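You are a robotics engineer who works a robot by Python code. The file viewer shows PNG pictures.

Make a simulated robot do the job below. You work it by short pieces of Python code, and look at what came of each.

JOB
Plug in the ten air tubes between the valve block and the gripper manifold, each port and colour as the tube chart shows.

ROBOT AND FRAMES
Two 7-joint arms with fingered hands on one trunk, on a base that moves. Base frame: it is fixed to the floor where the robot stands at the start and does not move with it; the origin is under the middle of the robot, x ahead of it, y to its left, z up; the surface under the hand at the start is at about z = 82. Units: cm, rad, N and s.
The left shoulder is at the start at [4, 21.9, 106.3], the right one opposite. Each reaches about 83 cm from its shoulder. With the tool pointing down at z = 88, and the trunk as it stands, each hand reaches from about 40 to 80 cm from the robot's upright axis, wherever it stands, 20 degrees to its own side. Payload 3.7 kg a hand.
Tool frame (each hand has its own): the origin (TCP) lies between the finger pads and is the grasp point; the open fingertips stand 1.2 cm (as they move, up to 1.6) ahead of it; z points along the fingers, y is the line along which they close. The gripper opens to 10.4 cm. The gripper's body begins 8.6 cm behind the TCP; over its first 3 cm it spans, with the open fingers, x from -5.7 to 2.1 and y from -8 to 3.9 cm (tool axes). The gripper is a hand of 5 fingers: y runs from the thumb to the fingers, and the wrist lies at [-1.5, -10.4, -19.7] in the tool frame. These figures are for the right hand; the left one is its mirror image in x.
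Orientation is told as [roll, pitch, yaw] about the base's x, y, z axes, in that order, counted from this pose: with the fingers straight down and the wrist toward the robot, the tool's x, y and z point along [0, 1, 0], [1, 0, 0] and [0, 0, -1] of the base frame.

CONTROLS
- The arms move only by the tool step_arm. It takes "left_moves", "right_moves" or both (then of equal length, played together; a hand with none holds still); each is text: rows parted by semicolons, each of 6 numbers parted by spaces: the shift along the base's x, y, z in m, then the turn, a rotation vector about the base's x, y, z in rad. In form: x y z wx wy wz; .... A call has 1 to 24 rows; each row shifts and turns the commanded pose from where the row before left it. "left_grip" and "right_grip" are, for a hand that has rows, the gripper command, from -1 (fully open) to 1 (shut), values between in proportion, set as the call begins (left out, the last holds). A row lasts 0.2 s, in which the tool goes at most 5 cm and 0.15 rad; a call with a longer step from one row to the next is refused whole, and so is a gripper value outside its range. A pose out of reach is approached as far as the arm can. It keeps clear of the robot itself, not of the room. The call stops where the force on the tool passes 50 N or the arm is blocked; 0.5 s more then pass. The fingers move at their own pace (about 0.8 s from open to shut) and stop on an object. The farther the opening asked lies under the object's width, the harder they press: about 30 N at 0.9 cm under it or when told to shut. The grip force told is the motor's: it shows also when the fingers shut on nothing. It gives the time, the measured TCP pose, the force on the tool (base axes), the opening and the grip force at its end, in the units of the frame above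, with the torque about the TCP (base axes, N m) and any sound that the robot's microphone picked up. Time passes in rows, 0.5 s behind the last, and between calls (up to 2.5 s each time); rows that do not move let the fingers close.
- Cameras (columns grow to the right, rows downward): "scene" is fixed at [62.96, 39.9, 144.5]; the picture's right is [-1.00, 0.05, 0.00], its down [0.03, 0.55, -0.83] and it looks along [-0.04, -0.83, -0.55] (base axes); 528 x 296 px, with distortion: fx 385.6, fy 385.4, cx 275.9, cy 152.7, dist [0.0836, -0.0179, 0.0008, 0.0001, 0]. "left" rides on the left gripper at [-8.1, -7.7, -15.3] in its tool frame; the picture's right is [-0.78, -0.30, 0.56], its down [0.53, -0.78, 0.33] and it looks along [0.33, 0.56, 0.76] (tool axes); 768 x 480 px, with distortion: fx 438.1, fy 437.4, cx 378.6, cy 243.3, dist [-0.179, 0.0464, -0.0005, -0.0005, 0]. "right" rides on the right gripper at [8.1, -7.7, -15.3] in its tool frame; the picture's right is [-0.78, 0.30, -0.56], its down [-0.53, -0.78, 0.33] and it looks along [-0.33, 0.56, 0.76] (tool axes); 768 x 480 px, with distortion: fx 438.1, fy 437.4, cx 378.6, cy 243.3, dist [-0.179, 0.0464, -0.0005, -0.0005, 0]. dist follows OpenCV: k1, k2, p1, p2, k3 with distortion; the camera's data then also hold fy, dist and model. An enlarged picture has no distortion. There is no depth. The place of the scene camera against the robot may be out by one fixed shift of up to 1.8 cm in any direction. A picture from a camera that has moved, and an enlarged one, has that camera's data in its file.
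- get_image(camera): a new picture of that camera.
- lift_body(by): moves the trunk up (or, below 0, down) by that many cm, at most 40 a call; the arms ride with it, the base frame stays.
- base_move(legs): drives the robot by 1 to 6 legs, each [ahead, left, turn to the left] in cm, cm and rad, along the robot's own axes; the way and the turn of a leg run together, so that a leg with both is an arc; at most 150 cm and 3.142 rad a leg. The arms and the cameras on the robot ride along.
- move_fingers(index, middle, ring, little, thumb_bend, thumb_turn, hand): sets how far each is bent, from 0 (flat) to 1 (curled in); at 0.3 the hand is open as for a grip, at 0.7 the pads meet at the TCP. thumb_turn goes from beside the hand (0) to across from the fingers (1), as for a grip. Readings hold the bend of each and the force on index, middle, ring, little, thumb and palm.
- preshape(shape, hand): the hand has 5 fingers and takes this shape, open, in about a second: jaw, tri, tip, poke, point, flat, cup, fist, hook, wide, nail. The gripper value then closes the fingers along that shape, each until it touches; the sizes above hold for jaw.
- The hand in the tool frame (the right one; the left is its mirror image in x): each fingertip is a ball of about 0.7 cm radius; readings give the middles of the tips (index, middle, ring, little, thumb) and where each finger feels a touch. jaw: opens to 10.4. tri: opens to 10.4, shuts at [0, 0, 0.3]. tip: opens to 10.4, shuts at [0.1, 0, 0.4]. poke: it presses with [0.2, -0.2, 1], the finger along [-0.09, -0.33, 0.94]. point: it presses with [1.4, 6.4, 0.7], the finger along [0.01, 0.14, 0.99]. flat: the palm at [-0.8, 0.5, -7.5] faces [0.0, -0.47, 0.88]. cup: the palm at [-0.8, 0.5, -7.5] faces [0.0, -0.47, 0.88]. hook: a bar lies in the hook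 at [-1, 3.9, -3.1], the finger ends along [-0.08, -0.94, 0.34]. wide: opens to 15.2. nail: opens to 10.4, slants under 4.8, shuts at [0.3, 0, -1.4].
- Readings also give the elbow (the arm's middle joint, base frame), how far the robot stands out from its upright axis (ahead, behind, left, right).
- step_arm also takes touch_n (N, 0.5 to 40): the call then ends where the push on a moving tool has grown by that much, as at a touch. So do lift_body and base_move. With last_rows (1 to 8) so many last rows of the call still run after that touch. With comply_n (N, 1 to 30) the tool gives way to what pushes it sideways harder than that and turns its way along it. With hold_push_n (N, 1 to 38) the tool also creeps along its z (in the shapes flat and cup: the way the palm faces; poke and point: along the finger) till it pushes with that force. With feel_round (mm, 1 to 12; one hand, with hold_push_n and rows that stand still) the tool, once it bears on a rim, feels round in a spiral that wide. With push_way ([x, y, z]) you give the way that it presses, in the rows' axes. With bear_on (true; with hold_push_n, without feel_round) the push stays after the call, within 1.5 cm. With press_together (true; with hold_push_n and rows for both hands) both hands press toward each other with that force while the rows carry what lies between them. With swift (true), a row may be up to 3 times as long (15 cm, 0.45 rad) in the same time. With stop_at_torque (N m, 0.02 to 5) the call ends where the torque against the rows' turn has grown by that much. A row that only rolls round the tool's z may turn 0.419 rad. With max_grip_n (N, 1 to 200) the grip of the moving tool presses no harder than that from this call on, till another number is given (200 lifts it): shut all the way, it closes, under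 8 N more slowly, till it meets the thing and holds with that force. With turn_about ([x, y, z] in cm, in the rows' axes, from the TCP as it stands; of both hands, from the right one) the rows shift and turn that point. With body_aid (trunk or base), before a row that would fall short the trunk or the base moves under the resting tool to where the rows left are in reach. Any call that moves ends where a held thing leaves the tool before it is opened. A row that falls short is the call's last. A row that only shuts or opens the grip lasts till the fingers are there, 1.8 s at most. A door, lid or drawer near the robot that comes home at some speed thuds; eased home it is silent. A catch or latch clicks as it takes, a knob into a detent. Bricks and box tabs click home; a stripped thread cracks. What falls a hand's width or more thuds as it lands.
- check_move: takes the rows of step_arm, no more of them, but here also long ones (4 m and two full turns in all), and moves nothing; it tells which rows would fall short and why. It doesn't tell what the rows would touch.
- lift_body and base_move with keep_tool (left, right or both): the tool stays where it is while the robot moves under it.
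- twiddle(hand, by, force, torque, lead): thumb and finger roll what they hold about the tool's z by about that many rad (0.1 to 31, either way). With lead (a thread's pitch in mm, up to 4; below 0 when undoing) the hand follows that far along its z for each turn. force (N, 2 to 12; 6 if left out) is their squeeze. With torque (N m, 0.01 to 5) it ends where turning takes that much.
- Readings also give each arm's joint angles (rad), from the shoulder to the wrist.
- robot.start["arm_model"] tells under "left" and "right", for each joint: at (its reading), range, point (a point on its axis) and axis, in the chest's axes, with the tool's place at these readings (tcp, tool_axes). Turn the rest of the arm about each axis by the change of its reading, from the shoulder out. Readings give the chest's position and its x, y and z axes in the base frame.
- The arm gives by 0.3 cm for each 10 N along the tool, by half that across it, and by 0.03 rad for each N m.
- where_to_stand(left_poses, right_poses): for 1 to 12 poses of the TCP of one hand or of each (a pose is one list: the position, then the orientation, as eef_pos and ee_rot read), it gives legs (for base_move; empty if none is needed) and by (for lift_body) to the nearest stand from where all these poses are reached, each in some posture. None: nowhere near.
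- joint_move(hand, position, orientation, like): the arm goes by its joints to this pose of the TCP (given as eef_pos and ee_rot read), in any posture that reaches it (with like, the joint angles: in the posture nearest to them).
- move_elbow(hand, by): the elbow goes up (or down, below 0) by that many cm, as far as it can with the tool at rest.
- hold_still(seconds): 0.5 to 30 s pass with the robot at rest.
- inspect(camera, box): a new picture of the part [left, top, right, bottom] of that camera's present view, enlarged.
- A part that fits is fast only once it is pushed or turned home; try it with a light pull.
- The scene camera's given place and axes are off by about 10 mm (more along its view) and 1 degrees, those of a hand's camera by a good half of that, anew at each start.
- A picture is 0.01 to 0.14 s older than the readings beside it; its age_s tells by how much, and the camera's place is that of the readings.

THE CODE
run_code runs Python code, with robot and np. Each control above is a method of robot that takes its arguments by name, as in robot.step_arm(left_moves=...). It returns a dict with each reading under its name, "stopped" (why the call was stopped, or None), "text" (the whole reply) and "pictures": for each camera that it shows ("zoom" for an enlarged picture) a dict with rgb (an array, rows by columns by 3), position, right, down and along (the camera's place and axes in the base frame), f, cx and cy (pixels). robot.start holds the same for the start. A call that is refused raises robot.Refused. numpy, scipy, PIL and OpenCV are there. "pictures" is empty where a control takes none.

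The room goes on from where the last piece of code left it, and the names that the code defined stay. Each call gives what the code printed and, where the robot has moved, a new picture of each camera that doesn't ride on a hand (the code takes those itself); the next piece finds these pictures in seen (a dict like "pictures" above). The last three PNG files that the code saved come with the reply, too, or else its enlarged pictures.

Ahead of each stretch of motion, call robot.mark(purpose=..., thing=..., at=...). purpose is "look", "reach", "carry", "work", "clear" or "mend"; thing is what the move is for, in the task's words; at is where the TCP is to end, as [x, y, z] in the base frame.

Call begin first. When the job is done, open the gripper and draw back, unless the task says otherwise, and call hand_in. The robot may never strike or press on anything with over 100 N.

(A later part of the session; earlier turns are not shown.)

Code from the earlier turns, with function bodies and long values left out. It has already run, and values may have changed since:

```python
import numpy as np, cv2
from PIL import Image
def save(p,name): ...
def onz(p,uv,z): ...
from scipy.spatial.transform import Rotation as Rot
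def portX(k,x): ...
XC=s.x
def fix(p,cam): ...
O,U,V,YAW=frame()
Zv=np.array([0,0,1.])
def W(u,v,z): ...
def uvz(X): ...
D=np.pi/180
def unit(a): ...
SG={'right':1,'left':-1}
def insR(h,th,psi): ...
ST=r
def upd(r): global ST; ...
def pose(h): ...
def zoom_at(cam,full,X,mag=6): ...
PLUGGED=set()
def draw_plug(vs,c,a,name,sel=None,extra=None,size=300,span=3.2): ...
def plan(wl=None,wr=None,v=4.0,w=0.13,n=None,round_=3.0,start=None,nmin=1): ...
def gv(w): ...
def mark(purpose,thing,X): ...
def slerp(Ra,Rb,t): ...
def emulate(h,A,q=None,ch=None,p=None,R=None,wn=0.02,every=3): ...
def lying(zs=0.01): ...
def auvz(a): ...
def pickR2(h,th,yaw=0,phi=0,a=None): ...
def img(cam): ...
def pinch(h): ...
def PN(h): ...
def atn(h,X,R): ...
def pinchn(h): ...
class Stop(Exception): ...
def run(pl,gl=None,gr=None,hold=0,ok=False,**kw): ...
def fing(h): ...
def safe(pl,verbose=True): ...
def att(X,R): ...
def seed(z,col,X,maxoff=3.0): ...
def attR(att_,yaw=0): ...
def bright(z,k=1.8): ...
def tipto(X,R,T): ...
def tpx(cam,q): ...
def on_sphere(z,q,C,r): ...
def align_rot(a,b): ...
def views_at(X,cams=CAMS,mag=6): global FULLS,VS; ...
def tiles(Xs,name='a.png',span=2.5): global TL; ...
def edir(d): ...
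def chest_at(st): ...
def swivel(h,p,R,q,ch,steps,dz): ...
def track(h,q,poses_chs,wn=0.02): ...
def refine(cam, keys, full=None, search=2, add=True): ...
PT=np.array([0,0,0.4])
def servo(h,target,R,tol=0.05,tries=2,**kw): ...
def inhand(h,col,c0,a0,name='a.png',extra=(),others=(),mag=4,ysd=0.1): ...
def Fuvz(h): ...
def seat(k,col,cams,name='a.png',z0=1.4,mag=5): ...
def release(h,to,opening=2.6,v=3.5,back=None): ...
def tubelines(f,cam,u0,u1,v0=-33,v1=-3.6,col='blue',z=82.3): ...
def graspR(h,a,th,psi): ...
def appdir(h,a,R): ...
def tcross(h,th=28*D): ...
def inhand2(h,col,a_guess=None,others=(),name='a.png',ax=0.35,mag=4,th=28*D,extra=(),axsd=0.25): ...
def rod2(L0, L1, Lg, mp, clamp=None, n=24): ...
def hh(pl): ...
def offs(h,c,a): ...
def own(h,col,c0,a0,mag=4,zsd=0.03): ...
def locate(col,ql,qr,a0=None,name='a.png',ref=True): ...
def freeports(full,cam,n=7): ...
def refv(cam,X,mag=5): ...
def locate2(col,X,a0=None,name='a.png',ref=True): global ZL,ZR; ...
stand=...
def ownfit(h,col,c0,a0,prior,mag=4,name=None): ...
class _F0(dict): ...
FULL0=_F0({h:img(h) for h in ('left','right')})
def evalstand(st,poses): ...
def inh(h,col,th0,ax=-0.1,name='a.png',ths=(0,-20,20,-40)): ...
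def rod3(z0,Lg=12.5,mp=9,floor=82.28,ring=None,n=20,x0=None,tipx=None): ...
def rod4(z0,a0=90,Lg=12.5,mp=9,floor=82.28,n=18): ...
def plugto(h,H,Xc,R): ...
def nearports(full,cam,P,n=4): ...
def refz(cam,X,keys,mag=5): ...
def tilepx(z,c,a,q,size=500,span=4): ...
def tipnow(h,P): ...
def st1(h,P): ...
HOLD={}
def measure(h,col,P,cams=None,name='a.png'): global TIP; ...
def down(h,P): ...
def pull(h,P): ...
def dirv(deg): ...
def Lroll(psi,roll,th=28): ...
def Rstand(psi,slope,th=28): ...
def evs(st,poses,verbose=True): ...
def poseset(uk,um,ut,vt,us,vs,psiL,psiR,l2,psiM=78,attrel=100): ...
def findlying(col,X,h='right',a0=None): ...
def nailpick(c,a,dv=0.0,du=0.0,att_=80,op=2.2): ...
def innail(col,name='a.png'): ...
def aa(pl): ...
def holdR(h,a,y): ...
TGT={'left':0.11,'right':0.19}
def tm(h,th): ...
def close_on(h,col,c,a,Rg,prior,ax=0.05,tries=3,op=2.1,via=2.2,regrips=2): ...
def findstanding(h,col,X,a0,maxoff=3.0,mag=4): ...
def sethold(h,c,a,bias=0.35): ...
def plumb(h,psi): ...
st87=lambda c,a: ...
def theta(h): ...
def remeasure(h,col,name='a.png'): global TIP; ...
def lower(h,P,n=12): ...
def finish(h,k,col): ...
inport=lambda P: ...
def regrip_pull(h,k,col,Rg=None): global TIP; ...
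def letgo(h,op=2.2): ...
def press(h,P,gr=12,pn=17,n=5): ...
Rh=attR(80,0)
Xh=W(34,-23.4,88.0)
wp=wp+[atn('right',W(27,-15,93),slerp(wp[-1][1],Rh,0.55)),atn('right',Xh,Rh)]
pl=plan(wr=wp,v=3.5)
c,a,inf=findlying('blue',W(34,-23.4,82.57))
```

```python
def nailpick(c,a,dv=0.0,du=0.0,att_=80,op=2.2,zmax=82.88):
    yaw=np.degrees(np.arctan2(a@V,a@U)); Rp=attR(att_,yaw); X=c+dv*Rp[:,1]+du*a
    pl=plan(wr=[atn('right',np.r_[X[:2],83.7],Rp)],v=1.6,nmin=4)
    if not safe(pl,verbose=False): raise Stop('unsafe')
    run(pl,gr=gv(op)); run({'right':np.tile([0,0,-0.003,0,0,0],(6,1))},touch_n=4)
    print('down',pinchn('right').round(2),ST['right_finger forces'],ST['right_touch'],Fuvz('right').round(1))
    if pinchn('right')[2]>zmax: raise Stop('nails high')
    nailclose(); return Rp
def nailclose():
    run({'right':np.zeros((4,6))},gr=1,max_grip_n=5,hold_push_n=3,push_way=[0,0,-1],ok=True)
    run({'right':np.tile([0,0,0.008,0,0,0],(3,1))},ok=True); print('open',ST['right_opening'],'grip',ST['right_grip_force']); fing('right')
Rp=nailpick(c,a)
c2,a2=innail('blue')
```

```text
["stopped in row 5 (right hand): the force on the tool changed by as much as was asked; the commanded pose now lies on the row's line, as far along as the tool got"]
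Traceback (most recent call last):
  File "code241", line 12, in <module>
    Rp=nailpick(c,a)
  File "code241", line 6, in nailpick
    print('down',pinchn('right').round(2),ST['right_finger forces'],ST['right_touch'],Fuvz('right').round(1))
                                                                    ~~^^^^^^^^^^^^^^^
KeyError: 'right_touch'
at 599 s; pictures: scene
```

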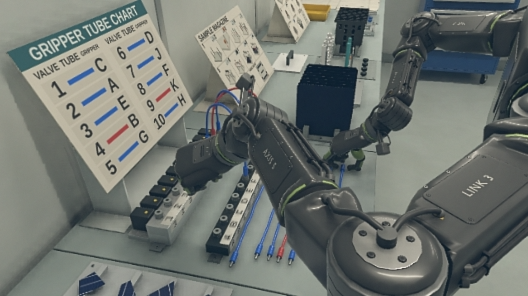

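```python
print(pinchn('right').round(2),ST['right_finger forces'],ST.get('right_touch'),Fuvz('right').round(1),ST['right_opening'],ST['right_fingertips'])
z=zoom_at('right',FULL0['right'],c,3); save(z,'a.png')
```

```text
[ 33.77 -23.62  82.75] [0.0, 0.0, 0.0, 0.0, 0.0, 0.0] None [0.6 0.1 2.2] 2.25 [[0.35, 1.85, -1.36], [-0.74, -0.39, -4.72], [-2.56, -0.73, -5.51], [-3.55, -0.75, -6.23], [0.26, -1.91, -1.56]]
at 599 s; pictures: a.png
```

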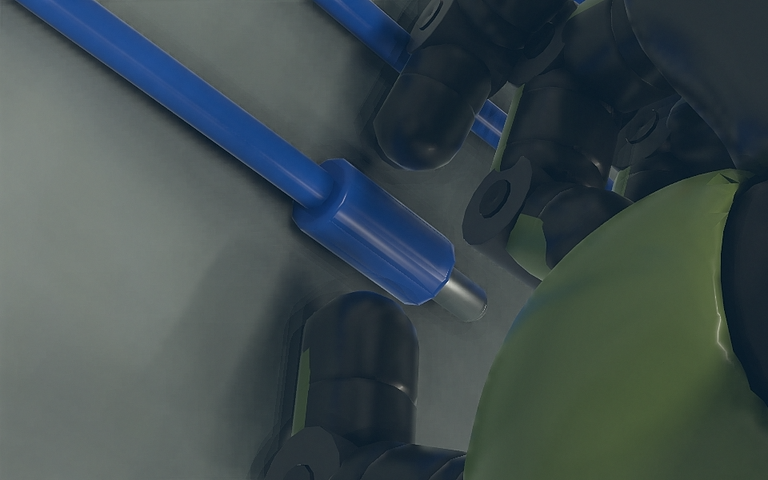

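```python
def nailpick(c,a,dv=0.0,du=0.0,att_=80,op=2.2,zmax=82.88):
    yaw=np.degrees(np.arctan2(a@V,a@U)); Rp=attR(att_,yaw); X=c+dv*Rp[:,1]+du*a
    pl=plan(wr=[atn('right',np.r_[X[:2],83.7],Rp)],v=1.6,nmin=4)
    if not safe(pl,verbose=False): raise Stop('unsafe')
    run(pl,gr=gv(op)); run({'right':np.tile([0,0,-0.003,0,0,0],(6,1))},touch_n=4)
    print('down',pinchn('right').round(2),ST['right_finger forces'],ST.get('right_touch'),Fuvz('right').round(1))
    if pinchn('right')[2]>zmax: raise Stop('nails high')
    nailclose(); return Rp
nailclose(); c2,a2=innail('blue')
```

```text
open 0.23 grip 4.9
right tips [[0.42, 0.72, -1.24], [0.32, -1.44, -1.5]] F [5.9, 0.0, 0.0, 0.0, 6.3, 0.1] touch [[0.15, 0.2, -0.74], None, None, None, [-0.01, -0.86, -0.94]] pinch [ 33.76 -23.6   85.37] touch z [np.float64(84.79), np.float64(85.02)]
nail hold: tool c [ 0.5  -0.37 -0.89] ahead of balls 0.48 a [-1.    0.02  0.01] {'n': [107], 'rms': [0.024], 'sd_tip': 0.228}
at 602 s; pictures: scene, a.png
```

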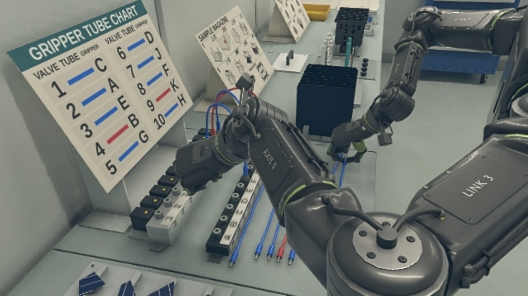

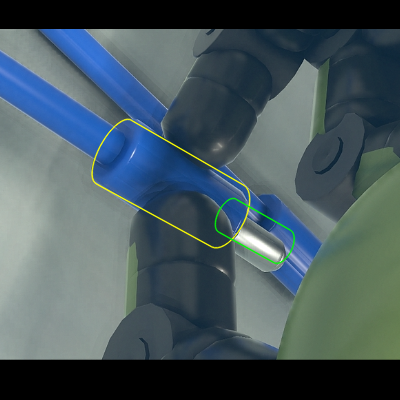

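```python
run({'right':np.tile([0,0,0.002,0,0,0],(2,1))},gr=1,max_grip_n=9,ok=True); fing('right'); print(ST['right_opening'],ST['right_grip_force']); c2,a2=innail('blue')
```

```text
right tips [[0.42, 0.72, -1.24], [0.32, -1.44, -1.5]] F [9.6, 0.1, 0.1, 0.0, 10.0, 0.0] touch [[0.11, 0.2, -0.65], None, None, None, [0.04, -0.91, -0.8]] pinch [ 33.82 -23.7   85.77] touch z [np.float64(85.11), np.float64(85.27)]
0.2 8.9
nail hold: tool c [ 0.46 -0.38 -0.76] ahead of balls 0.61 a [-1.   -0.01  0.03] {'n': [113], 'rms': [0.019], 'sd_tip': 0.201}
at 603 s; pictures: scene, a.png
```

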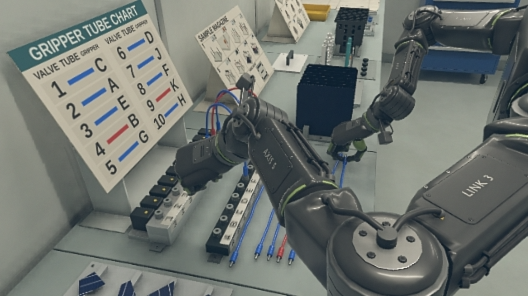

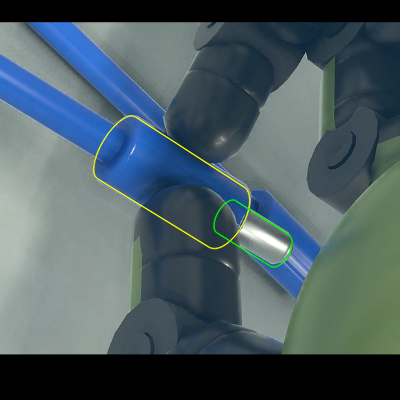

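```python
mark('mend','blue tube for 7-J, deeper nail hold',pinchn('right')[0]*U+pinchn('right')[1]*V+W(0,0,82.8))
h='right'; p,R=pose(h); ct=R.T@(c2-p); Rn=pickR2('right',80*D,np.arctan2(a2@V,a2@U),5*D)
Xc=np.r_[c2[:2],82.75]
run(plan(wr=[(Xc-Rn@ct,Rn)],v=1.2,w=0.05),max_grip_n=3,ok=True,touch_n=3); print(Fuvz(h).round(1),pinchn(h).round(2))
run({h:np.zeros((1,6))},gr=gv(1.9),ok=True); fing(h)
c,a,inf=ownfit(h,'blue',np.r_[c2[:2],82.57],a2,lying(),name='a.png'); p,R=pose(h); print(uvz(c).round(2),(R.T@(c-p)).round(2),inf,Fuvz(h).round(1))
```

```text
[-0.2 -0.2  0.2] [ 33.82 -23.6   83.35]
right tips [[0.24, 1.65, -1.34], [0.28, -1.83, -1.43]] F [0.0, 0.0, 0.0, 0.0, 0.0, 0.0] touch None pinch [ 33.79 -23.59  83.36] touch z []
[ 33.7  -23.92  82.57] [ 0.48 -0.39 -0.62] {'n': [173], 'rms': [0.014], 'sd_tip': 0.042} [ 0.1  0.4 -0.4]
at 606 s; pictures: scene, a.png
```

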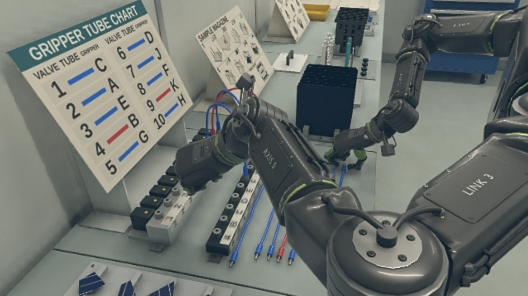

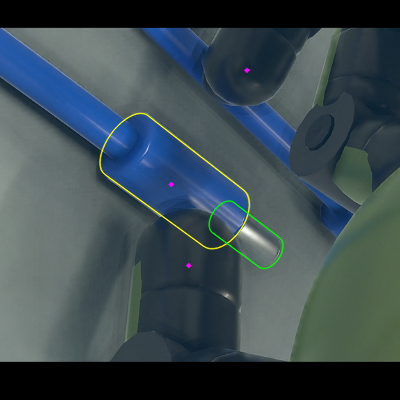

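```python
p,R=pose(h); A=np.tile([0,0,-0.0025,0,0,0],(5,1)).astype(float); A[0,:3]=(-0.42*R[:,1]+0.1*R[:,0]-0.05*Zv)/100
run({h:A},touch_n=4); print(pinchn(h).round(2),Fuvz(h).round(1),ST['right_finger forces'])
run({h:np.zeros((4,6))},gr=1,max_grip_n=5,hold_push_n=4,push_way=[0,0,-1],ok=True); fing(h); print(Fuvz(h).round(1))
run({h:np.tile([0,0,0.008,0,0,0],(2,1))},ok=True); print('open',ST['right_opening'],'grip',ST['right_grip_force']); fing('right')
c2,a2=innail('blue')
```

```text
["stopped in row 5 (right hand): the force on the tool changed by as much as was asked; the commanded pose now lies on the row's line, as far along as the tool got"]
[ 33.67 -24.07  82.75] [0.8 0.2 2.2] [0.0, 0.0, 0.0, 0.0, 0.2, 0.0]
right tips [[0.34, 0.88, -1.27], [0.19, -1.22, -1.49]] F [4.6, 0.1, 0.1, 0.0, 4.6, 0.0] touch [[0.27, 0.43, -1.33], None, None, None, [0.23, -0.66, -1.33]] pinch [ 33.72 -23.99  82.75] touch z [np.float64(82.76), np.float64(82.68)]
[-0.3  1.   4.7]
open 0.5 grip 5.3
right tips [[0.34, 0.88, -1.27], [0.19, -1.22, -1.49]] F [5.0, 0.0, 0.0, 0.0, 4.8, 0.0] touch [[0.33, 0.35, -1.32], None, None, None, [0.17, -0.69, -1.47]] pinch [ 33.76 -24.23  84.14] touch z [np.float64(84.13), np.float64(84.21)]
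nail hold: tool c [ 0.21 -0.18 -1.12] ahead of balls 0.26 a [-1.    0.03  0.06] {'n': [111], 'rms': [0.018], 'sd_tip': 0.164}
at 610 s; pictures: scene, a.png
```

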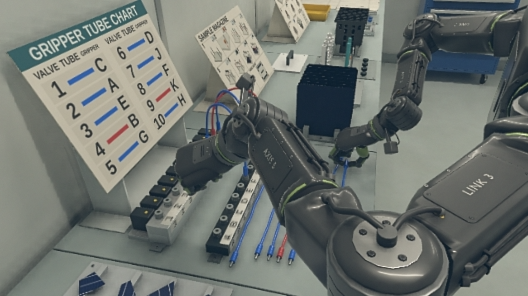

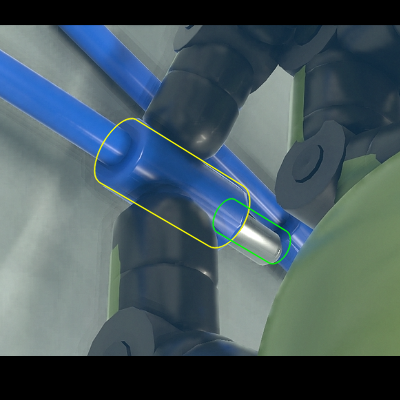

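```python
NH=lambda c,a:(pose('right')[1].T@(c-pose('right')[0]),pose('right')[1].T@a)
HOLD['right']=NH(c2,a2)
for (u,v) in [(24,-24.5),(22,-25),(20,-24),(18,-24),(24,-26)]:
    for psi in (0,15,30):
        Rg=graspR('left',-Zv,27*D,psi*D); X=W(u,v,84.35)
        pl=plan(wl=[att(X+4*Zv-4*U,Rg),att(X,Rg)],v=4)
        o=emulate('left',pl['left'],every=0); print(u,v,psi,'err',round(max(x[2] for x in o),2),o[-1][0].round(2),o[-1][1].round(0))
print([ (j['range']) for j in robot.start['arm_model']['left']['joints']] if 'joints' in robot.start['arm_model']['left'] else robot.start['arm_model']['left'].keys())
```

```text
24 -24.5 0 err 0.0 [ 0.82  0.49 -1.59  2.2   0.05 -1.51  2.09] [-14. -26. 100.]
24 -24.5 15 err 0.0 [ 0.8   0.36 -1.61  2.16  0.01 -1.78  2.29] [-10. -26.  99.]
24 -24.5 30 err 2.23 [ 0.82  0.23 -1.64  2.08  0.06 -2.01  2.52] [ -6. -26.  99.]
22 -25 0 err 0.0 [ 0.8   0.55 -1.59  2.26  0.02 -1.51  2.08] [-16. -26. 100.]
22 -25 15 err 0.0 [ 0.77  0.42 -1.61  2.22 -0.03 -1.79  2.28] [-12. -27.  99.]
22 -25 30 err 2.51 [ 0.79  0.28 -1.64  2.14  0.02 -2.01  2.51] [ -8. -26.  98.]
20 -24 0 err 0.0 [ 0.8   0.64 -1.58  2.29  0.03 -1.45  2.08] [-19. -27. 101.]
20 -24 15 err 0.0 [ 0.77  0.5  -1.6   2.26 -0.02 -1.74  2.27] [-15. -27. 100.]
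20 -24 30 err 1.05 [ 0.77  0.36 -1.6   2.19 -0.01 -1.99  2.47] [-11. -27.  98.]
18 -24 0 err 0.0 [ 0.78  0.71 -1.58  2.33  0.02 -1.42  2.07] [-21. -27. 102.]
18 -24 15 err 0.0 [ 0.75  0.57 -1.59  2.31 -0.04 -1.72  2.27] [-17. -27. 100.]
18 -24 30 err 0.43 [ 0.74  0.43 -1.59  2.24 -0.04 -1.98  2.45] [-13. -27.  98.]
24 -26 0 err 0.0 [ 0.8   0.47 -1.61  2.23  0.02 -1.56  2.1 ] [-14. -26. 100.]
24 -26 15 err 0.0 [ 0.77  0.34 -1.62  2.18 -0.02 -1.83  2.3 ] [-10. -27.  98.]
24 -26 30 err 3.62 [ 0.85  0.2  -1.7   2.09  0.09 -2.01  2.6 ] [ -5. -26.  99.]
dict_keys(['at', 'range', 'point', 'axis', 'slides', 'tcp', 'tool_axes'])
at 610 s; pictures: none, as the robot has not moved
```

```python
Rg=graspR('left',-Zv,27*D,10*D)
wr=[atn('right',W(33.5,-24.6,92),attR(80,0)),atn('right',W(33,-25,118.0),attR(74,0))]
wl=[att(W(9,-4,100),insR('left',27*D,14*D)),att(W(16.5,-16,97),Rg),att(W(18,-24.0,90.5),Rg)]
pl=plan(wl=wl,wr=wr,v=2.4,round_=5); print(safe(pl),aa(pl))
```

```text
left rows 17 arm clr wafer/table [37.1 13.9] hand clr wafer/chart/tent [29.1 19.  45.6] err 0.0 q [ 0.96  0.6  -1.59  2.45  0.18 -1.77  2.26] elbow [-17. -24. 104.]
right rows 17 arm clr wafer/table [11.3 14.5] hand clr wafer/chart/tent [10.3 38.9 36.8] err 0.0 q [ 2.11  0.64 -1.49  2.24  1.46 -1.69  1.23] elbow [ 58. -43. 134.]
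True (6.5, 11)
at 610 s; pictures: scene
```

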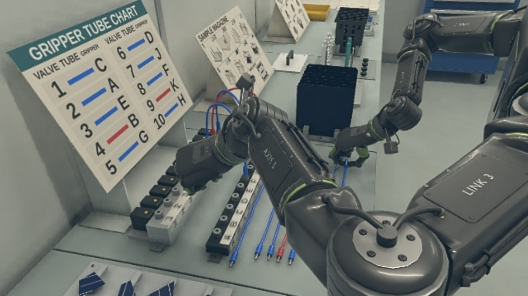

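```python
mark('carry','blue tube for 7-J',W(33,-25,118))
run(pl,gr=1,max_grip_n=10,hold=1); fing('right'); print(Fuvz('right').round(1))
FULL0['left']=img('left'); save(FULL0['left'],'b.png')
```

```text
right tips [[0.43, 0.83, -1.26], [0.19, -1.22, -1.49]] F [9.4, 0.1, 0.1, 0.0, 9.0, 0.0] touch [[0.49, 0.35, -1.34], None, None, None, [0.32, -0.64, -1.39]] pinch [ 33.06 -24.82 118.13] touch z [np.float64(118.06), np.float64(118.16)]
[ 0.1  0.4 -0.5]
at 616 s; pictures: scene, b.png
```

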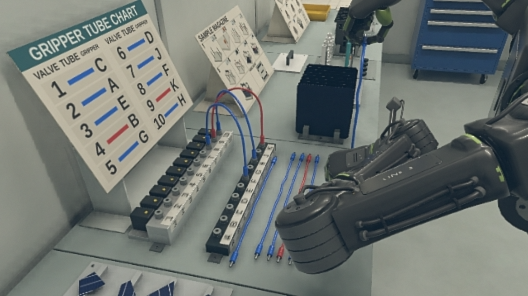

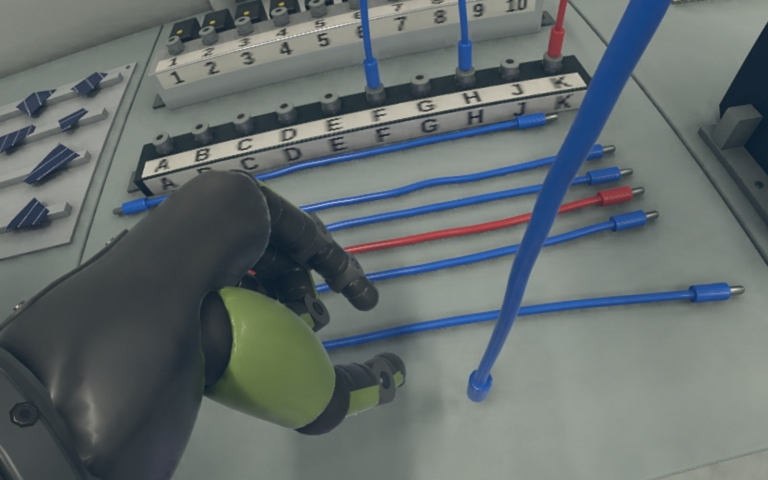

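```python
X=onz(fix(FULL0['left'],'left'),[480,385],84.35); print(uvz(X))
c,a=findstanding('left','blue',X,-Zv)
FULL0['right']=img('right'); save(FULL0['right'],'b.png')
```

```text
[ 22.476 -25.732  84.35 ]
standing [ 21.95 -25.42  84.37] [-0.08 -0.06 -1.  ] {'n': [232], 'rms': [0.02], 'sd_tip': 0.049}
at 616 s; pictures: c.png, b.png
```

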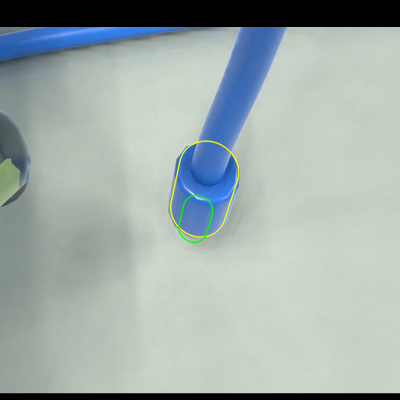

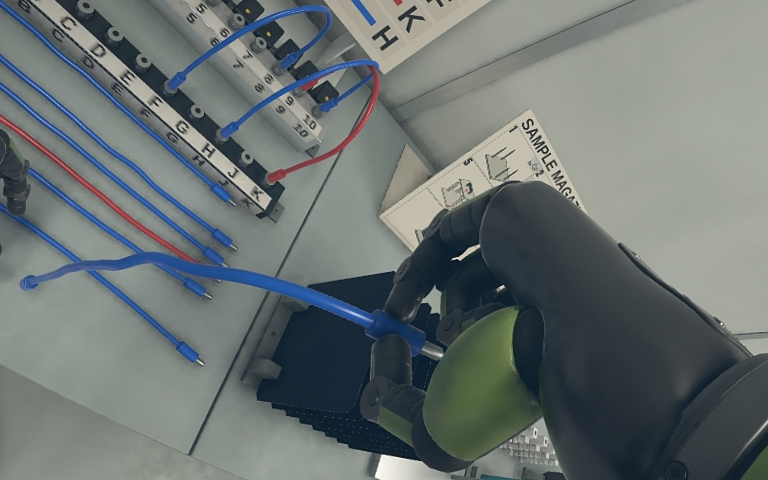

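```python
c3,a3=locate2('blue',c,a)
c,a=findstanding('left','blue',c,a)
```

```text
plug [ 21.9  -25.56  84.74] [-0.07 -0.02 -1.  ] {'n': [151, 151], 'rms': [0.023, 0.027], 'sd_tip': 0.148}
standing [ 21.94 -25.42  84.37] [-0.08 -0.05 -1.  ] {'n': [241], 'rms': [0.02], 'sd_tip': 0.048}
at 616 s; pictures: a.png, c.png
```

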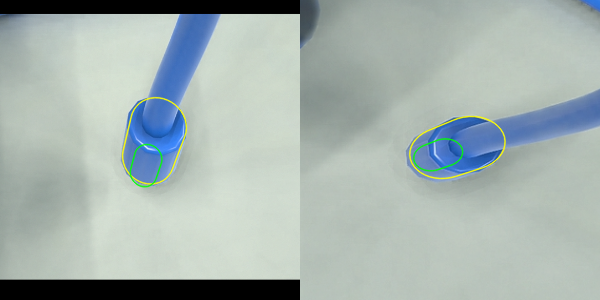

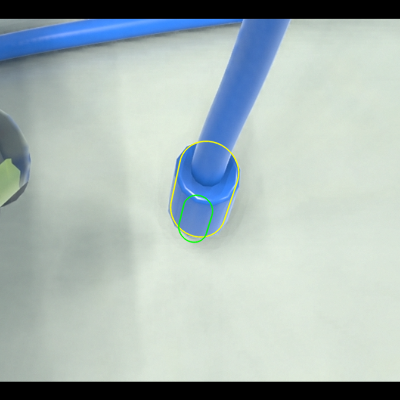

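```python
mark('reach','valve-end plug of blue tube 7-J',c)
Rg=graspR('left',a,28*D,10*D)
cL,aL=close_on('left','blue',c,a,Rg,stand,op=2.1)
```

```text
617.7 offs [-0.03 -0.23  0.38] [ 21.63 -24.91  84.38] [-0.03 -0.07 -1.  ] [144]
618.4 offs [ 0.16  0.18 -0.05] [ 21.59 -24.9   84.38] [-0.03 -0.07 -1.  ] [116]
619.0 offs [-0.02  0.04 -0.04] [ 21.59 -24.97  84.38] [-0.02 -0.06 -1.  ] [134]
619.6 offs [ 0.07  0.06 -0.15] [ 21.69 -24.97  84.37] [-0.03 -0.11 -0.99] [133]
620.7 3.5 grip 3.9 4.2 open 0.63 (-0.08, 0.02) [-0.03  1.13  0.4 ] [-0.02 -1.09  0.29]
621.7 8 grip 7.8 8.5 open 0.4 (-0.05, 0.15) [-0.03  1.03  0.42] [-0.02 -1.09  0.29]
622.2 8 grip 7.5 8.7 open 0.39 (-0.08, 0.22) [-0.03  1.03  0.42] [-0.02 -1.09  0.29]
left c [ 21.75 -24.75  84.81] a [-0.04 -0.12 -0.99] tool c [-0.32  0.03  0.13] axial -0.34 cross 0.16 theta 26.2 skew -4.3 [62]
post [-0.39  0.17  0.03] [-0.03, 0.05, 0.07] True
hold [-0.12  0.    0.54]
at 622 s; pictures: scene, a.png, b.png
```

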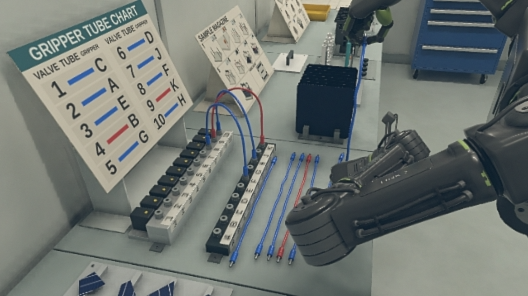

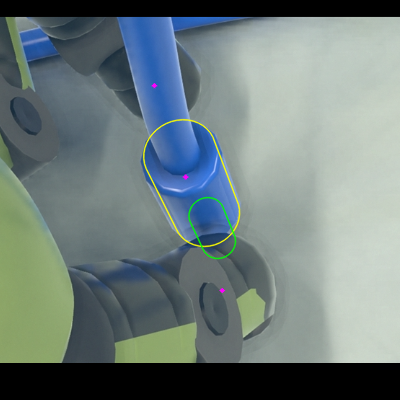

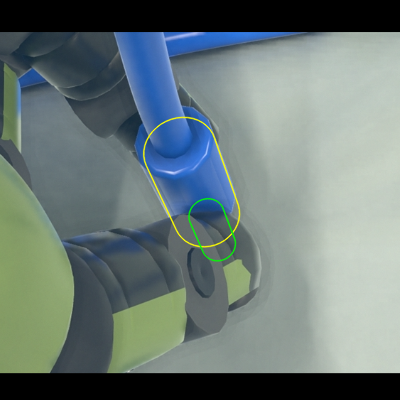

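```python
P7=portX('7',XC); h='left'; HOLD[h]=(HOLD[h][0]-0.25*HOLD[h][1],HOLD[h][1]); TIP=HOLD[h][0]+2.1*HOLD[h][1]
RL=plumb('left',12); H=HOLD['left']
wl=[plugto(h,H,W(20,-22,90),RL),plugto(h,H,W(15,-8,93.5),RL),plugto(h,H,W(15,7,94),RL),plugto(h,H,W(21,12.8,92.8),RL),tipto(P7+1.5*Zv,RL,TIP)]
wr=[atn('right',W(33.5,-23,121),attR(76,-3)),atn('right',W(32,-12,121),attR(78,-14)),atn('right',W(33,-1,120),attR(80,-25)),atn('right',W(40.5,3,117),attR(82,-30))]
pl=plan(wl=wl,wr=wr,v=3.0,round_=5); print(safe(pl),aa(pl))
def rel(pl):
    P={h:pose(h) for h in ('left','right')}; N=len(next(iter(pl.values()))); out=[]
    for i in range(N):
        for h in pl:
            p,R=P[h]; r_=pl[h][i]; P[h]=(p+r_[:3]*100,Rot.from_rotvec(r_[3:]).as_matrix()@R)
        a_=uvz(P['left'][0]+P['left'][1]@HOLD['left'][0]); b_=uvz(P['right'][0]+P['right'][1]@HOLD['right'][0]); out.append(np.r_[a_,b_-a_,np.linalg.norm(b_-a_)])
    return np.round(out,0)
print(rel(pl))
```

```text
left rows 17 arm clr wafer/table [29.7 12.5] hand clr wafer/chart/tent [23.9  4.4 27.3] err 0.0 q [ 1.24  0.3  -1.32  1.03  0.6  -0.92  1.53] elbow [ -7. -19. 110.]
right rows 17 arm clr wafer/table [25.5 37.4] hand clr wafer/chart/tent [19.5 21.8 16.4] err 0.0 q [ 1.92  0.15 -1.72  0.88  1.29 -1.46  0.94] elbow [ 46. -32. 130.]
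True (12.3, 16)
[[ 21. -24.  86.  12.  -0.  33.  35.]
 [ 21. -23.  88.  13.  -0.  32.  34.]
 [ 20. -21.  90.  14.  -0.  31.  34.]
 [ 19. -18.  91.  14.  -1.  30.  33.]
 [ 18. -15.  92.  15.  -1.  29.  33.]
 [ 17. -13.  92.  16.  -2.  28.  33.]
 [ 16. -10.  93.  16.  -3.  28.  32.]
 [ 15.  -7.  93.  17.  -3.  27.  32.]
 [ 15.  -4.  94.  17.  -4.  27.  32.]
 [ 15.  -1.  94.  18.  -5.  27.  32.]
 [ 15.   2.  94.  18.  -6.  26.  32.]
 [ 15.   5.  94.  18.  -7.  26.  32.]
 [ 16.   7.  94.  19.  -8.  25.  32.]
 [ 18.  10.  93.  18.  -9.  25.  32.]
 [ 20.  11.  93.  18. -10.  25.  32.]
 [ 23.  13.  92.  17. -10.  25.  32.]
 [ 24.  13.  92.  16. -10.  25.  31.]]
at 622 s; pictures: scene
```

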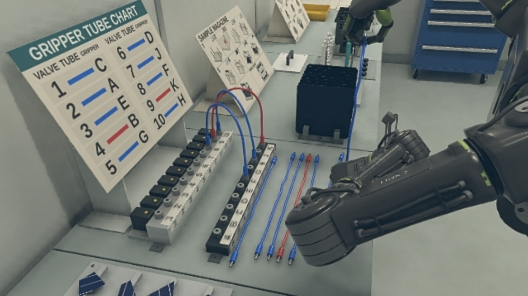

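```python
mark('carry','blue tube 7-J to valve port 7',P7+3.6*Zv)
run(pl,hold=1); st1('left',P7); fing('right')
cr=remeasure('left','blue'); print(tipnow('left',P7))
FULL0['right']=img('right'); save(FULL0['right'],'b.png')
```

```text
626.3 tip [-0.09 -0.15  1.36] F [ 0.9 -1.5 -0.5] grip 8.0 [8.5, 0.0, 0.0, 0.0, 8.4, 0.0] (0.03, 0.11) x -0.03 -0.02
right tips [[0.43, 0.83, -1.26], [0.27, -1.2, -1.52]] F [9.6, 0.0, 0.1, 0.0, 9.5, 0.1] touch [[0.25, 0.28, -1.24], None, None, None, [0.37, -0.67, -1.21]] pinch [ 40.31   2.91 116.98] touch z [np.float64(116.88), np.float64(116.82)]
left c [24.   12.87 91.88] a [ 0.05  0.05 -1.  ] tool c [-0.32  0.01  0.28] axial -0.19 cross 0.24 theta 22.8 skew -2.2 [56]
   cross 0.25 grip 8.0
[ 0.08 -0.    1.37]
at 626 s; pictures: scene, a.png, b.png
```

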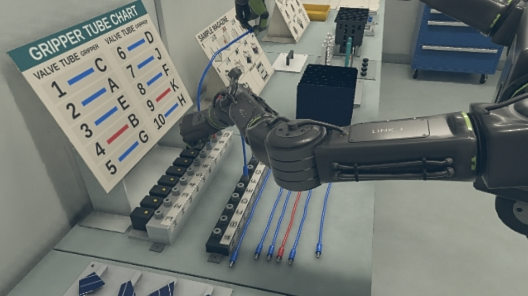

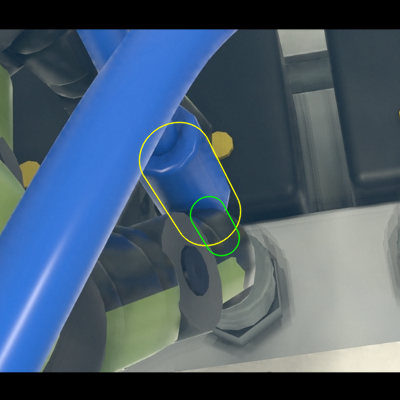

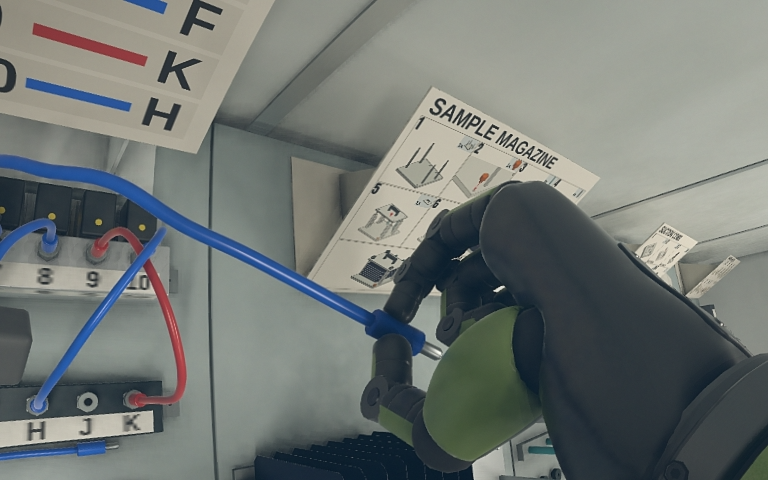

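```python
h='left'; mark('work','plug into valve port 7',P7+1.4*Zv)
zt=lower(h,P7); print(zt)
if zt<=0.15:
    sn=press(h,P7); print('snap',sn)
    if sn: print(pull(h,P7))
```

```text
hover [ 0.13 -0.03  0.84] [-0.3  0.2 -0.9]
629.9 tip [ 0.05 -0.04 -0.92] F [ 0.5 -0.4  2.3] grip 7.8 [7.8, 0.1, 0.1, 0.1, 8.7, 0.1] (0.16, 0.0) x -0.03 -0.12
-0.92
630.8 tip [ 0.    0.07 -1.25] F [-0.6 -0.3  4.8] grip 9.6 [10.8, 0.1, 0.1, 0.1, 11.6, 0.0] (-0.04, -0.1) x -0.22 -0.28
632.3 tip [ 0.09  0.15 -1.48] F [-0.8 -2.1 15.5] grip 11.4 [17.0, 0.0, 0.1, 0.1, 16.6, 0.0] (0.07, -0.04) x -0.12 -0.28
snap False
at 632 s; pictures: scene
```

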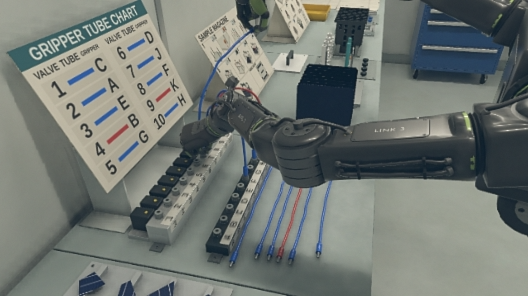

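```python
fing('left'); print(Fuvz('left').round(1),uvz(P7))
z=fix(zoom_at('left',FULL0['left'],P7+1.3*Zv,5),'left'); draw_plug([z],P7+1.3*Zv,-Zv,'a.png',size=600,extra=[P7])
```

```text
left tips [[-0.12, 0.91, 0.37], [-0.28, -0.98, 0.31]] F [17.0, 0.0, 0.1, 0.1, 16.6, 0.0] touch [[-0.13, 0.65, 0.5], None, None, None, [-0.15, -0.64, 0.46]] pinch [23.83 13.08 88.84] touch z [np.float64(88.77), np.float64(88.78)]
[-0.8 -2.1 15.5] [24.016 13.013 88.337]
at 632 s; pictures: a.png
```

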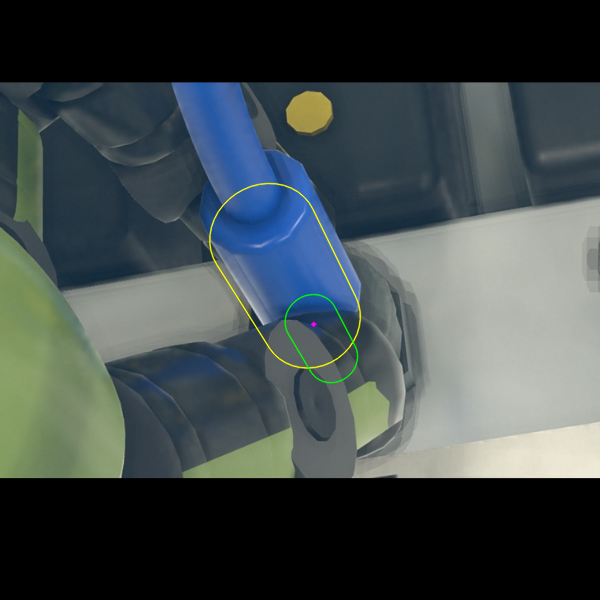

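```python
mark('mend','regrip plug at valve port 7',P7+2.1*Zv)
F=Fuvz(h); A=np.zeros((2,6)); A[:,:3]=(0.42*Zv+(F[0]*U+F[1]*V)/60)/200
run({h:A},gl=gv(1.7),max_grip_n=4,ok=True); print(Fuvz(h).round(1),pinch(h).round(2),ST['left_opening'])
z=fix(zoom_at('left',FULL0['left'],P7+1.3*Zv,5),'left'); draw_plug([z],P7+2.0*Zv,-Zv,'a.png',size=600,extra=[P7])
```

```text
[ 0.7 -1.3  2.5] [23.79 13.03 88.09] 1.7
at 633 s; pictures: scene, a.png
```

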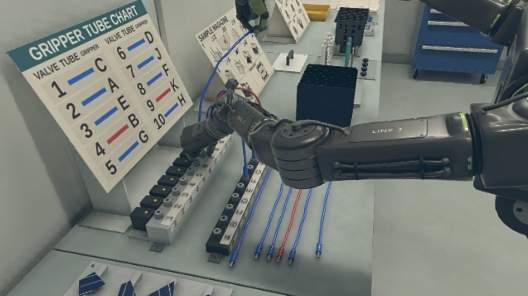

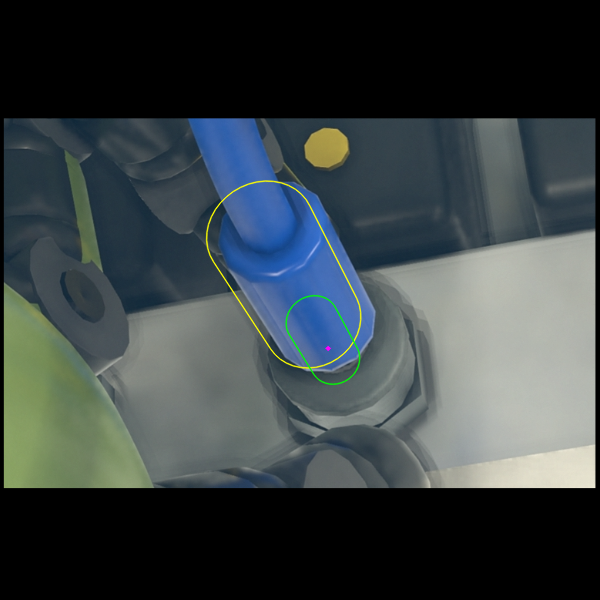

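```python
inmouth=lambda P:(lambda c,a:np.r_[(c[2]-P[2]-1.85)/0.15,a[:2]/0.04])
p,R=pose(h); c,a,inf=ownfit(h,'blue',P7+1.85*Zv,-Zv,inmouth(P7),name='a.png'); print(uvz(c)-uvz(P7),auvz(a),inf)
b=appdir(h,-Zv,R); e=offs(h,c,-Zv)-np.array([0.2,TGT[h],-0.05]); print(e)
A=np.zeros((4,6)); A[:,:3]=np.array([0.2,0.3,0.3,0.2])[:,None]*(e[0]*-Zv+e[1]*b+e[2]*R[:,1]+0.08*Zv)/100
run({h:A},hold=1,ok=True); print(Fuvz(h).round(1),pinch(h).round(2))
c,a,inf=ownfit(h,'blue',c,-Zv,inmouth(P7),name='b.png'); print(uvz(c)-uvz(P7),auvz(a),inf, offs(h,c,-Zv))
```

```text
[0.121 0.046 1.865] [ 0.014 -0.019 -1.   ] {'n': [197], 'rms': [0.022], 'sd_tip': 0.153}
[-2.36   0.216  0.037]
[ 0.2 -0.2  0.5] [23.94 13.09 90.46]
[0.035 0.086 1.897] [ 0.001  0.001 -1.   ] {'n': [117], 'rms': [0.035], 'sd_tip': 0.183} [ 0.178  0.094 -0.022]
at 635 s; pictures: scene, a.png, b.png
```

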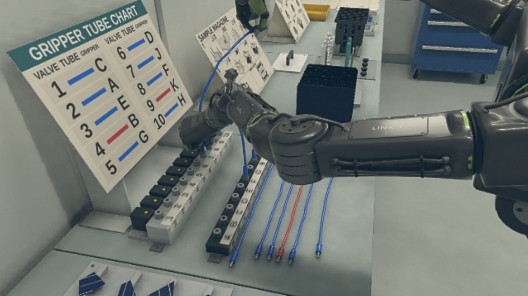

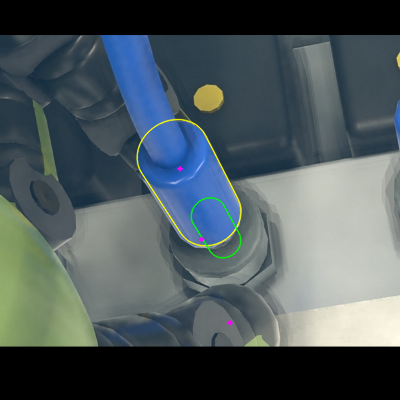

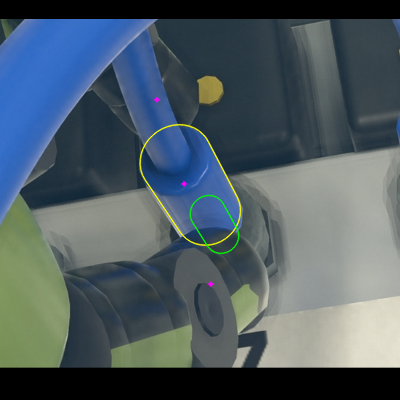

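```python
mark('work','plug into valve port 7',P7+1.4*Zv)
p,R=pose(h); TIP=R.T@(c-2.1*Zv-p)
run({h:np.zeros((1,6))},gl=1,max_grip_n=12,ok=True); st1(h,P7)
r=run({h:np.zeros((6,6))},hold_push_n=17,push_way=[0,0,-1]); st1(h,P7); sn='snap' in r['text']; print(sn)
if sn: print(pull(h,P7))
```

```text
635.8 tip [ 0.01  0.13 -0.22] F [-0.5  2.1  0.7] grip 11.9 [11.9, 0.0, 0.1, 0.0, 10.6, 0.0] (0.03, -0.02) x -0.07 -0.02
['heard: snap']
637.3 tip [-0.08  0.18 -0.67] F [-2.1 -0.1 13.3] grip 12.5 [14.3, 0.0, 0.1, 0.0, 14.3, 0.0] (0.07, 0.07) x -0.07 -0.01
True
638.8 tip [-0.    0.1  -0.51] F [-0.1  0.2 -2.2] grip 12.5 [10.9, 0.1, 0.0, 0.1, 9.9, 0.0] (0.08, -0.01) x -0.07 -0.05
(np.float64(-2.2), np.float64(0.16000000000000003))
at 639 s; pictures: scene
```

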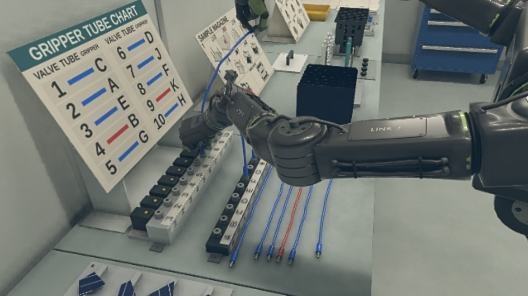

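```python
run({h:np.tile([0,0,0.0022,0,0,0],(2,1))},hold=2,ok=True); st1(h,P7)
```

```text
['heard: pop']
640.8 tip [-0.09 -0.08  0.28] F [0.2 0.9 2.6] grip 11.9 [12.2, 0.0, 0.0, 0.0, 11.2, 0.1] (0.02, 0.11) x -0.07 0.1
at 641 s; pictures: scene
```

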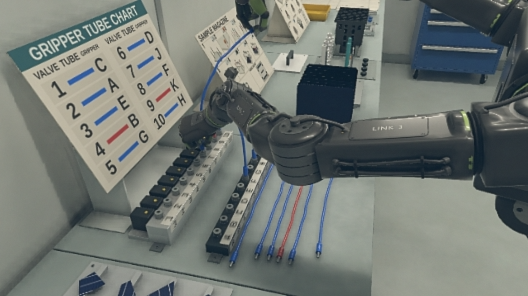

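```python
mark('work','lift plug clear and press it into valve port 7 again',P7+1.4*Zv)
run({h:np.tile([0,0,0.003,0,0,0],(2,1))},hold=1,ok=True,max_grip_n=9); st1(h,P7)
p,R=pose(h); HOLD[h]=(TIP-2.1*(R.T@-Zv),R.T@-Zv); cr=remeasure(h,'blue'); t=tipnow(h,P7); print(t)
```

```text
642.4 tip [ 0.03 -0.06  0.9 ] F [-0.9  0.3 -0.6] grip 8.7 [9.1, 0.0, 0.0, 0.0, 9.1, 0.0] (-0.03, 0.01) x -0.1 0.01
left c [24.12 12.84 91.53] a [-0.01  0.1  -1.  ] tool c [-0.14 -0.15  0.44] axial 0.07 cross 0.13 theta 22.6 skew 4.6 [102]
   cross 0.17 grip 8.7
[ 0.09 -0.04  0.89]
at 642 s; pictures: scene, a.png
```

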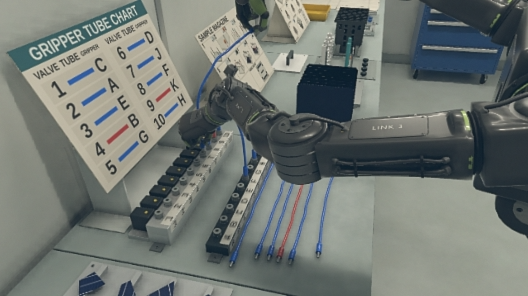

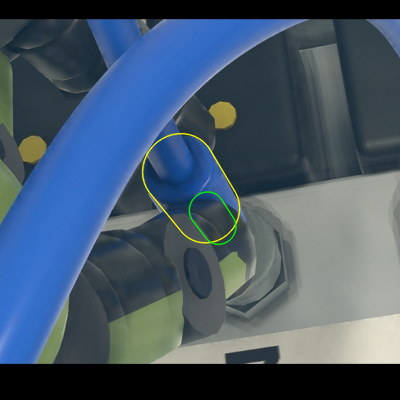

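```python
A=np.tile([0,0,-0.002,0,0,0],(8,1)).astype(float); A[0,:3]+=-0.5*(t[0]*U+t[1]*V)/100
run({h:A},touch_n=4); st1(h,P7)
if tipnow(h,P7)[2]<0.15:
    sn=press(h,P7,gr=12.5,pn=19,n=6); print('snap',sn)
```

```text
["stopped in row 6 (left hand): the force on the tool changed by as much as was asked; the commanded pose now lies on the row's line, as far along as the tool got"]
644.1 tip [0.03 0.13 0.28] F [0.7 1.1 0.4] grip 9.6 [10.0, 0.0, 0.1, 0.1, 8.6, 0.1] (-0.1, 0.01) x -0.1 0.01
at 644 s; pictures: scene
```

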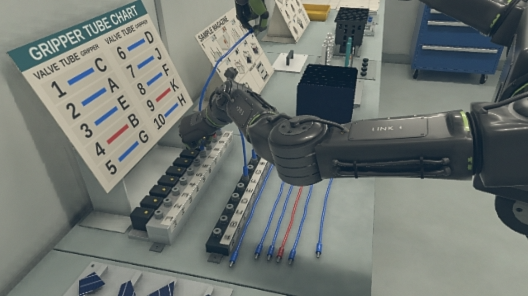

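```python
TIP=TIP+0.4*HOLD[h][1]
sn=press(h,P7,gr=12.5,pn=19,n=6); print('snap',sn)
```

```text
645.0 tip [-0.01  0.06 -0.52] F [0.6 1.4 6.2] grip 9.5 [10.8, 0.0, 0.0, 0.1, 9.8, 0.1] (0.01, 0.1) x -0.1 0.03
['heard: snap']
646.5 tip [ 0.05  0.13 -1.2 ] F [-2.  -1.7 16.3] grip 12.1 [14.1, 0.1, 0.0, 0.1, 15.6, 0.0] (0.03, 0.01) x -0.12 -0.15
snap True
at 646 s; pictures: scene
```

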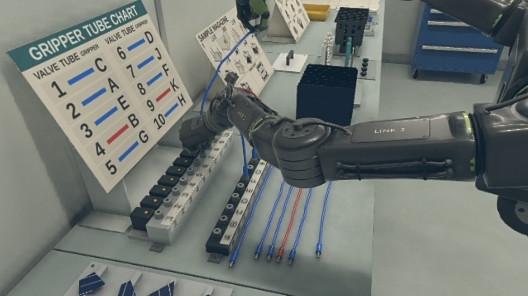

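```python
def pulltest(h,P):
    f,dz=pull(h,P)
    for i in range(2):
        if f>-6.8 and dz<0.75:
            up=min((f+8.5)/13.6,0.45); r=run({h:np.tile([0,0,up/200,0,0,0],(2,1))},hold=2,ok=True); st1(h,P); f=Fuvz(h)[2]
            if 'pop' in r['text']: return False
    return f<-6.8
print(pulltest(h,P7))
```

```text
648.1 tip [-0.04  0.13 -0.9 ] F [ 0.9  1.8 -8.5] grip 12.6 [10.7, 0.1, 0.0, 0.0, 10.1, 0.0] (0.04, -0.01) x -0.09 0.02
True
at 648 s; pictures: scene
```

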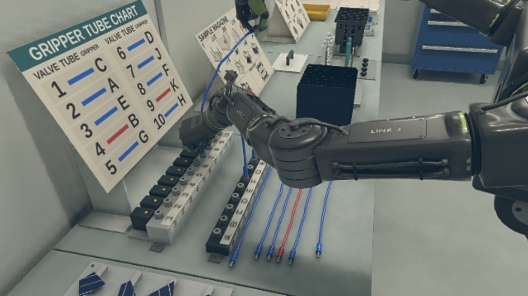

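```python
import time
PLUGGED.add('7')
from scipy.optimize import minimize
LT=38.6; NS=48; ls=LT/NS; EI=6.6; wl_=0.002; wp_=0.04
def rods_energy(X,spec,tab=True):
    # X: (nr,NS+1,3) plug centre to plug centre
    E=0; G=np.zeros_like(X)
    d2=X[:,2:]-2*X[:,1:-1]+X[:,:-2]; kb=np.full(NS-1,EI/ls**3); kb[0]*=20; kb[-1]*=20
    E+=0.5*(kb[None,:,None]*d2**2).sum(); g=kb[None,:,None]*d2; G[:,2:]+=g; G[:,1:-1]-=2*g; G[:,:-2]+=g
    e=X[:,1:]-X[:,:-1]; n=np.linalg.norm(e,axis=2); ks=60.; E+=0.5*ks*((n-ls)**2).sum(); g=ks*((n-ls)/n)[...,None]*e; G[:,1:]+=g; G[:,:-1]-=g
    w=np.full(NS+1,wl_*ls); w[0]+=wp_; w[-1]+=wp_; E+=(w*(X[...,2]-82)).sum(); G[...,2]+=w
    for r,s in enumerate(spec):
        for end,cnd in zip((0,1),s):
            if cnd is None: continue
            i0,i1=((0,1),(NS,NS-1))[end]
            if cnd[0]=='clamp':
                for i,T in ((i0,cnd[1]),(i1,cnd[1]-ls*cnd[2])): d=X[r,i]-T; E+=50*d@d; G[r,i]+=100*d
            if cnd[0]=='pin':
                k=2.1/ls; d=X[r,i0]*(1+k)-k*X[r,i1]-cnd[1]; E+=5*d@d; G[r,i0]+=10*(1+k)*d; G[r,i1]-=10*k*d
            if cnd[0]=='free':
                k=2.1/ls; d=min(0,(X[r,i0]*(1+k)-k*X[r,i1])[2]-82.28); E+=2*d*d; G[r,i0,2]+=4*(1+k)*d; G[r,i1,2]-=4*k*d
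    nr=len(X)
    for i in range(nr):
        for j in range(i+1,nr):
            dd=X[i][:,None]-X[j][None]; n=np.linalg.norm(dd,axis=2); m=n<0.95
            if m.any():
                I,J=np.nonzero(m); pen=0.95-n[I,J]; E+=0.5*1.0*(pen**2).sum(); g=-(1.0*pen/n[I,J])[:,None]*dd[I,J]; np.add.at(G[i],I,g); np.add.at(G[j],J,-g)
    return E,G
def rods(X0,spec,it=6000):
    f=lambda x:(lambda r:(r[0],r[1].ravel()))(rods_energy(x.reshape(X0.shape),spec))
    r=minimize(f,X0.ravel(),jac=True,method='L-BFGS-B',options=dict(maxiter=it,maxfun=2*it,ftol=1e-14,gtol=1e-6,maxcor=30)); return r.x.reshape(X0.shape)
def arch0(A,B,aB=None,aA=None):
    aA=-np.array([0,0,1.]) if aA is None else aA; aB=-np.array([0,0,1.]) if aB is None else aB
    t=np.linspace(0,1,400)[:,None]
    for k in np.arange(2,40,0.1):
        C=(1-t)**3*A+3*(1-t)**2*t*(A-k*aA)+3*(1-t)*t**2*(B-k*aB)+t**3*B; s=np.r_[0,np.cumsum(np.linalg.norm(np.diff(C,axis=0),axis=1))]
        if s[-1]>=LT: break
    return np.array([np.interp(np.linspace(0,s[-1],NS+1),s,C[:,j]) for j in range(3)]).T
DN=np.array([0,0,-1.]); pc=lambda k: uvz(portX(k,XC))+[0,0,1.3]; cl=lambda k:('clamp',pc(k),DN)
t0=time.time()
# hanging check
A=np.array([33,-25,130.]); Xh_=rods(arch0(A,A+[-11,0,-33.],aA=np.array([1.,0,0]))[None],[(('clamp',A,np.array([1.,0,0])),('free',))]); print('hang',(Xh_[0,-1]-A).round(1))
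X3=rods(np.array([arch0(pc(a_),pc(b_)) for a_,b_ in (('8','F'),('10','H'))]),[(cl('8'),cl('F')),(cl('10'),cl('H'))]); print('apex',X3[:,:,2].max(1))
Xf=rods(arch0(pc('8'),np.array([28,-12,84.]))[None],[(cl('8'),('free',))]); print('free',Xf[0,-1].round(1),unit(Xf[0,-1]-Xf[0,-2]).round(2),time.time()-t0)
```

```text
hang [-13.2  -0.  -32.9]
apex [103.545 103.545]
free [ 28.  -16.8  83.6] [-0.   -0.79 -0.61] 4.619091749191284
at 648 s; pictures: none, as the robot has not moved
```

```python
EI=4.8
def drawrods(X,name='a.png'):
    im=np.full((420,1260,3),255,np.uint8); cols=[(0,0,255),(0,150,255),(255,0,0),(0,160,0),(160,0,160),(0,0,0)]
    for r,x in enumerate(X):
        for k,(i,j,oj) in enumerate(((0,1,-22),(0,2,80),(1,2,80))):
            oi=-8 if i==0 else -22
            pts=np.c_[420*k+(x[:,i]-oi)*8,410-(x[:,j]-oj)*8].astype(np.int32); cv2.polylines(im,[pts],False,cols[r%6],3)
    Image.fromarray(im).save(name)
base=[('8','F'),('10','H'),('9','K')]; Xb=rods(np.array([arch0(pc(a_),pc(b_)) for a_,b_ in base]),[(cl(a_),cl(b_)) for a_,b_ in base])
def drape(k,base,Xb,path):
    sp=[(cl(a_),cl(b_)) for a_,b_ in base]; X=np.concatenate([Xb,arch0(pc(k),path[0][0],aB=path[0][1])[None]]); out=[]
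    for (c0,a0),(c1,a1) in zip(path[:-1],path[1:]):
        n=int(np.ceil(np.linalg.norm(c1-c0)/1.5))
        for t in np.linspace(0,1,n+1)[1:]: X=rods(X,sp+[(cl(k),('clamp',c0+t*(c1-c0),unit(a0+t*(a1-a0))))],it=500)
    X=rods(X,sp+[(cl(k),('clamp',path[-1][0],path[-1][1]))]); Xr=rods(X,sp+[(cl(k),('free',))])
    return X,Xr
def dirs(yaw,slope): return np.array([np.cos(yaw*D)*np.cos(slope*D),np.sin(yaw*D)*np.cos(slope*D),-np.sin(slope*D)])
t0=time.time()
X,Xr=drape('7',base,Xb,[(np.array([40,3,116.]),dirs(-30,0)),(np.array([38,-7,103.]),dirs(-55,30)),(np.array([35,-7,87.]),dirs(-62,55))])
print(Xr[-1,-1].round(1),unit(Xr[-1,-1]-Xr[-1,-2]).round(2),time.time()-t0); drawrods(X,'a.png'); drawrods(Xr,'b.png')
```

```text
[29.7 -8.6 84.1] [ 0.06 -0.45 -0.89] 31.387006282806396
at 648 s; pictures: a.png, b.png
```

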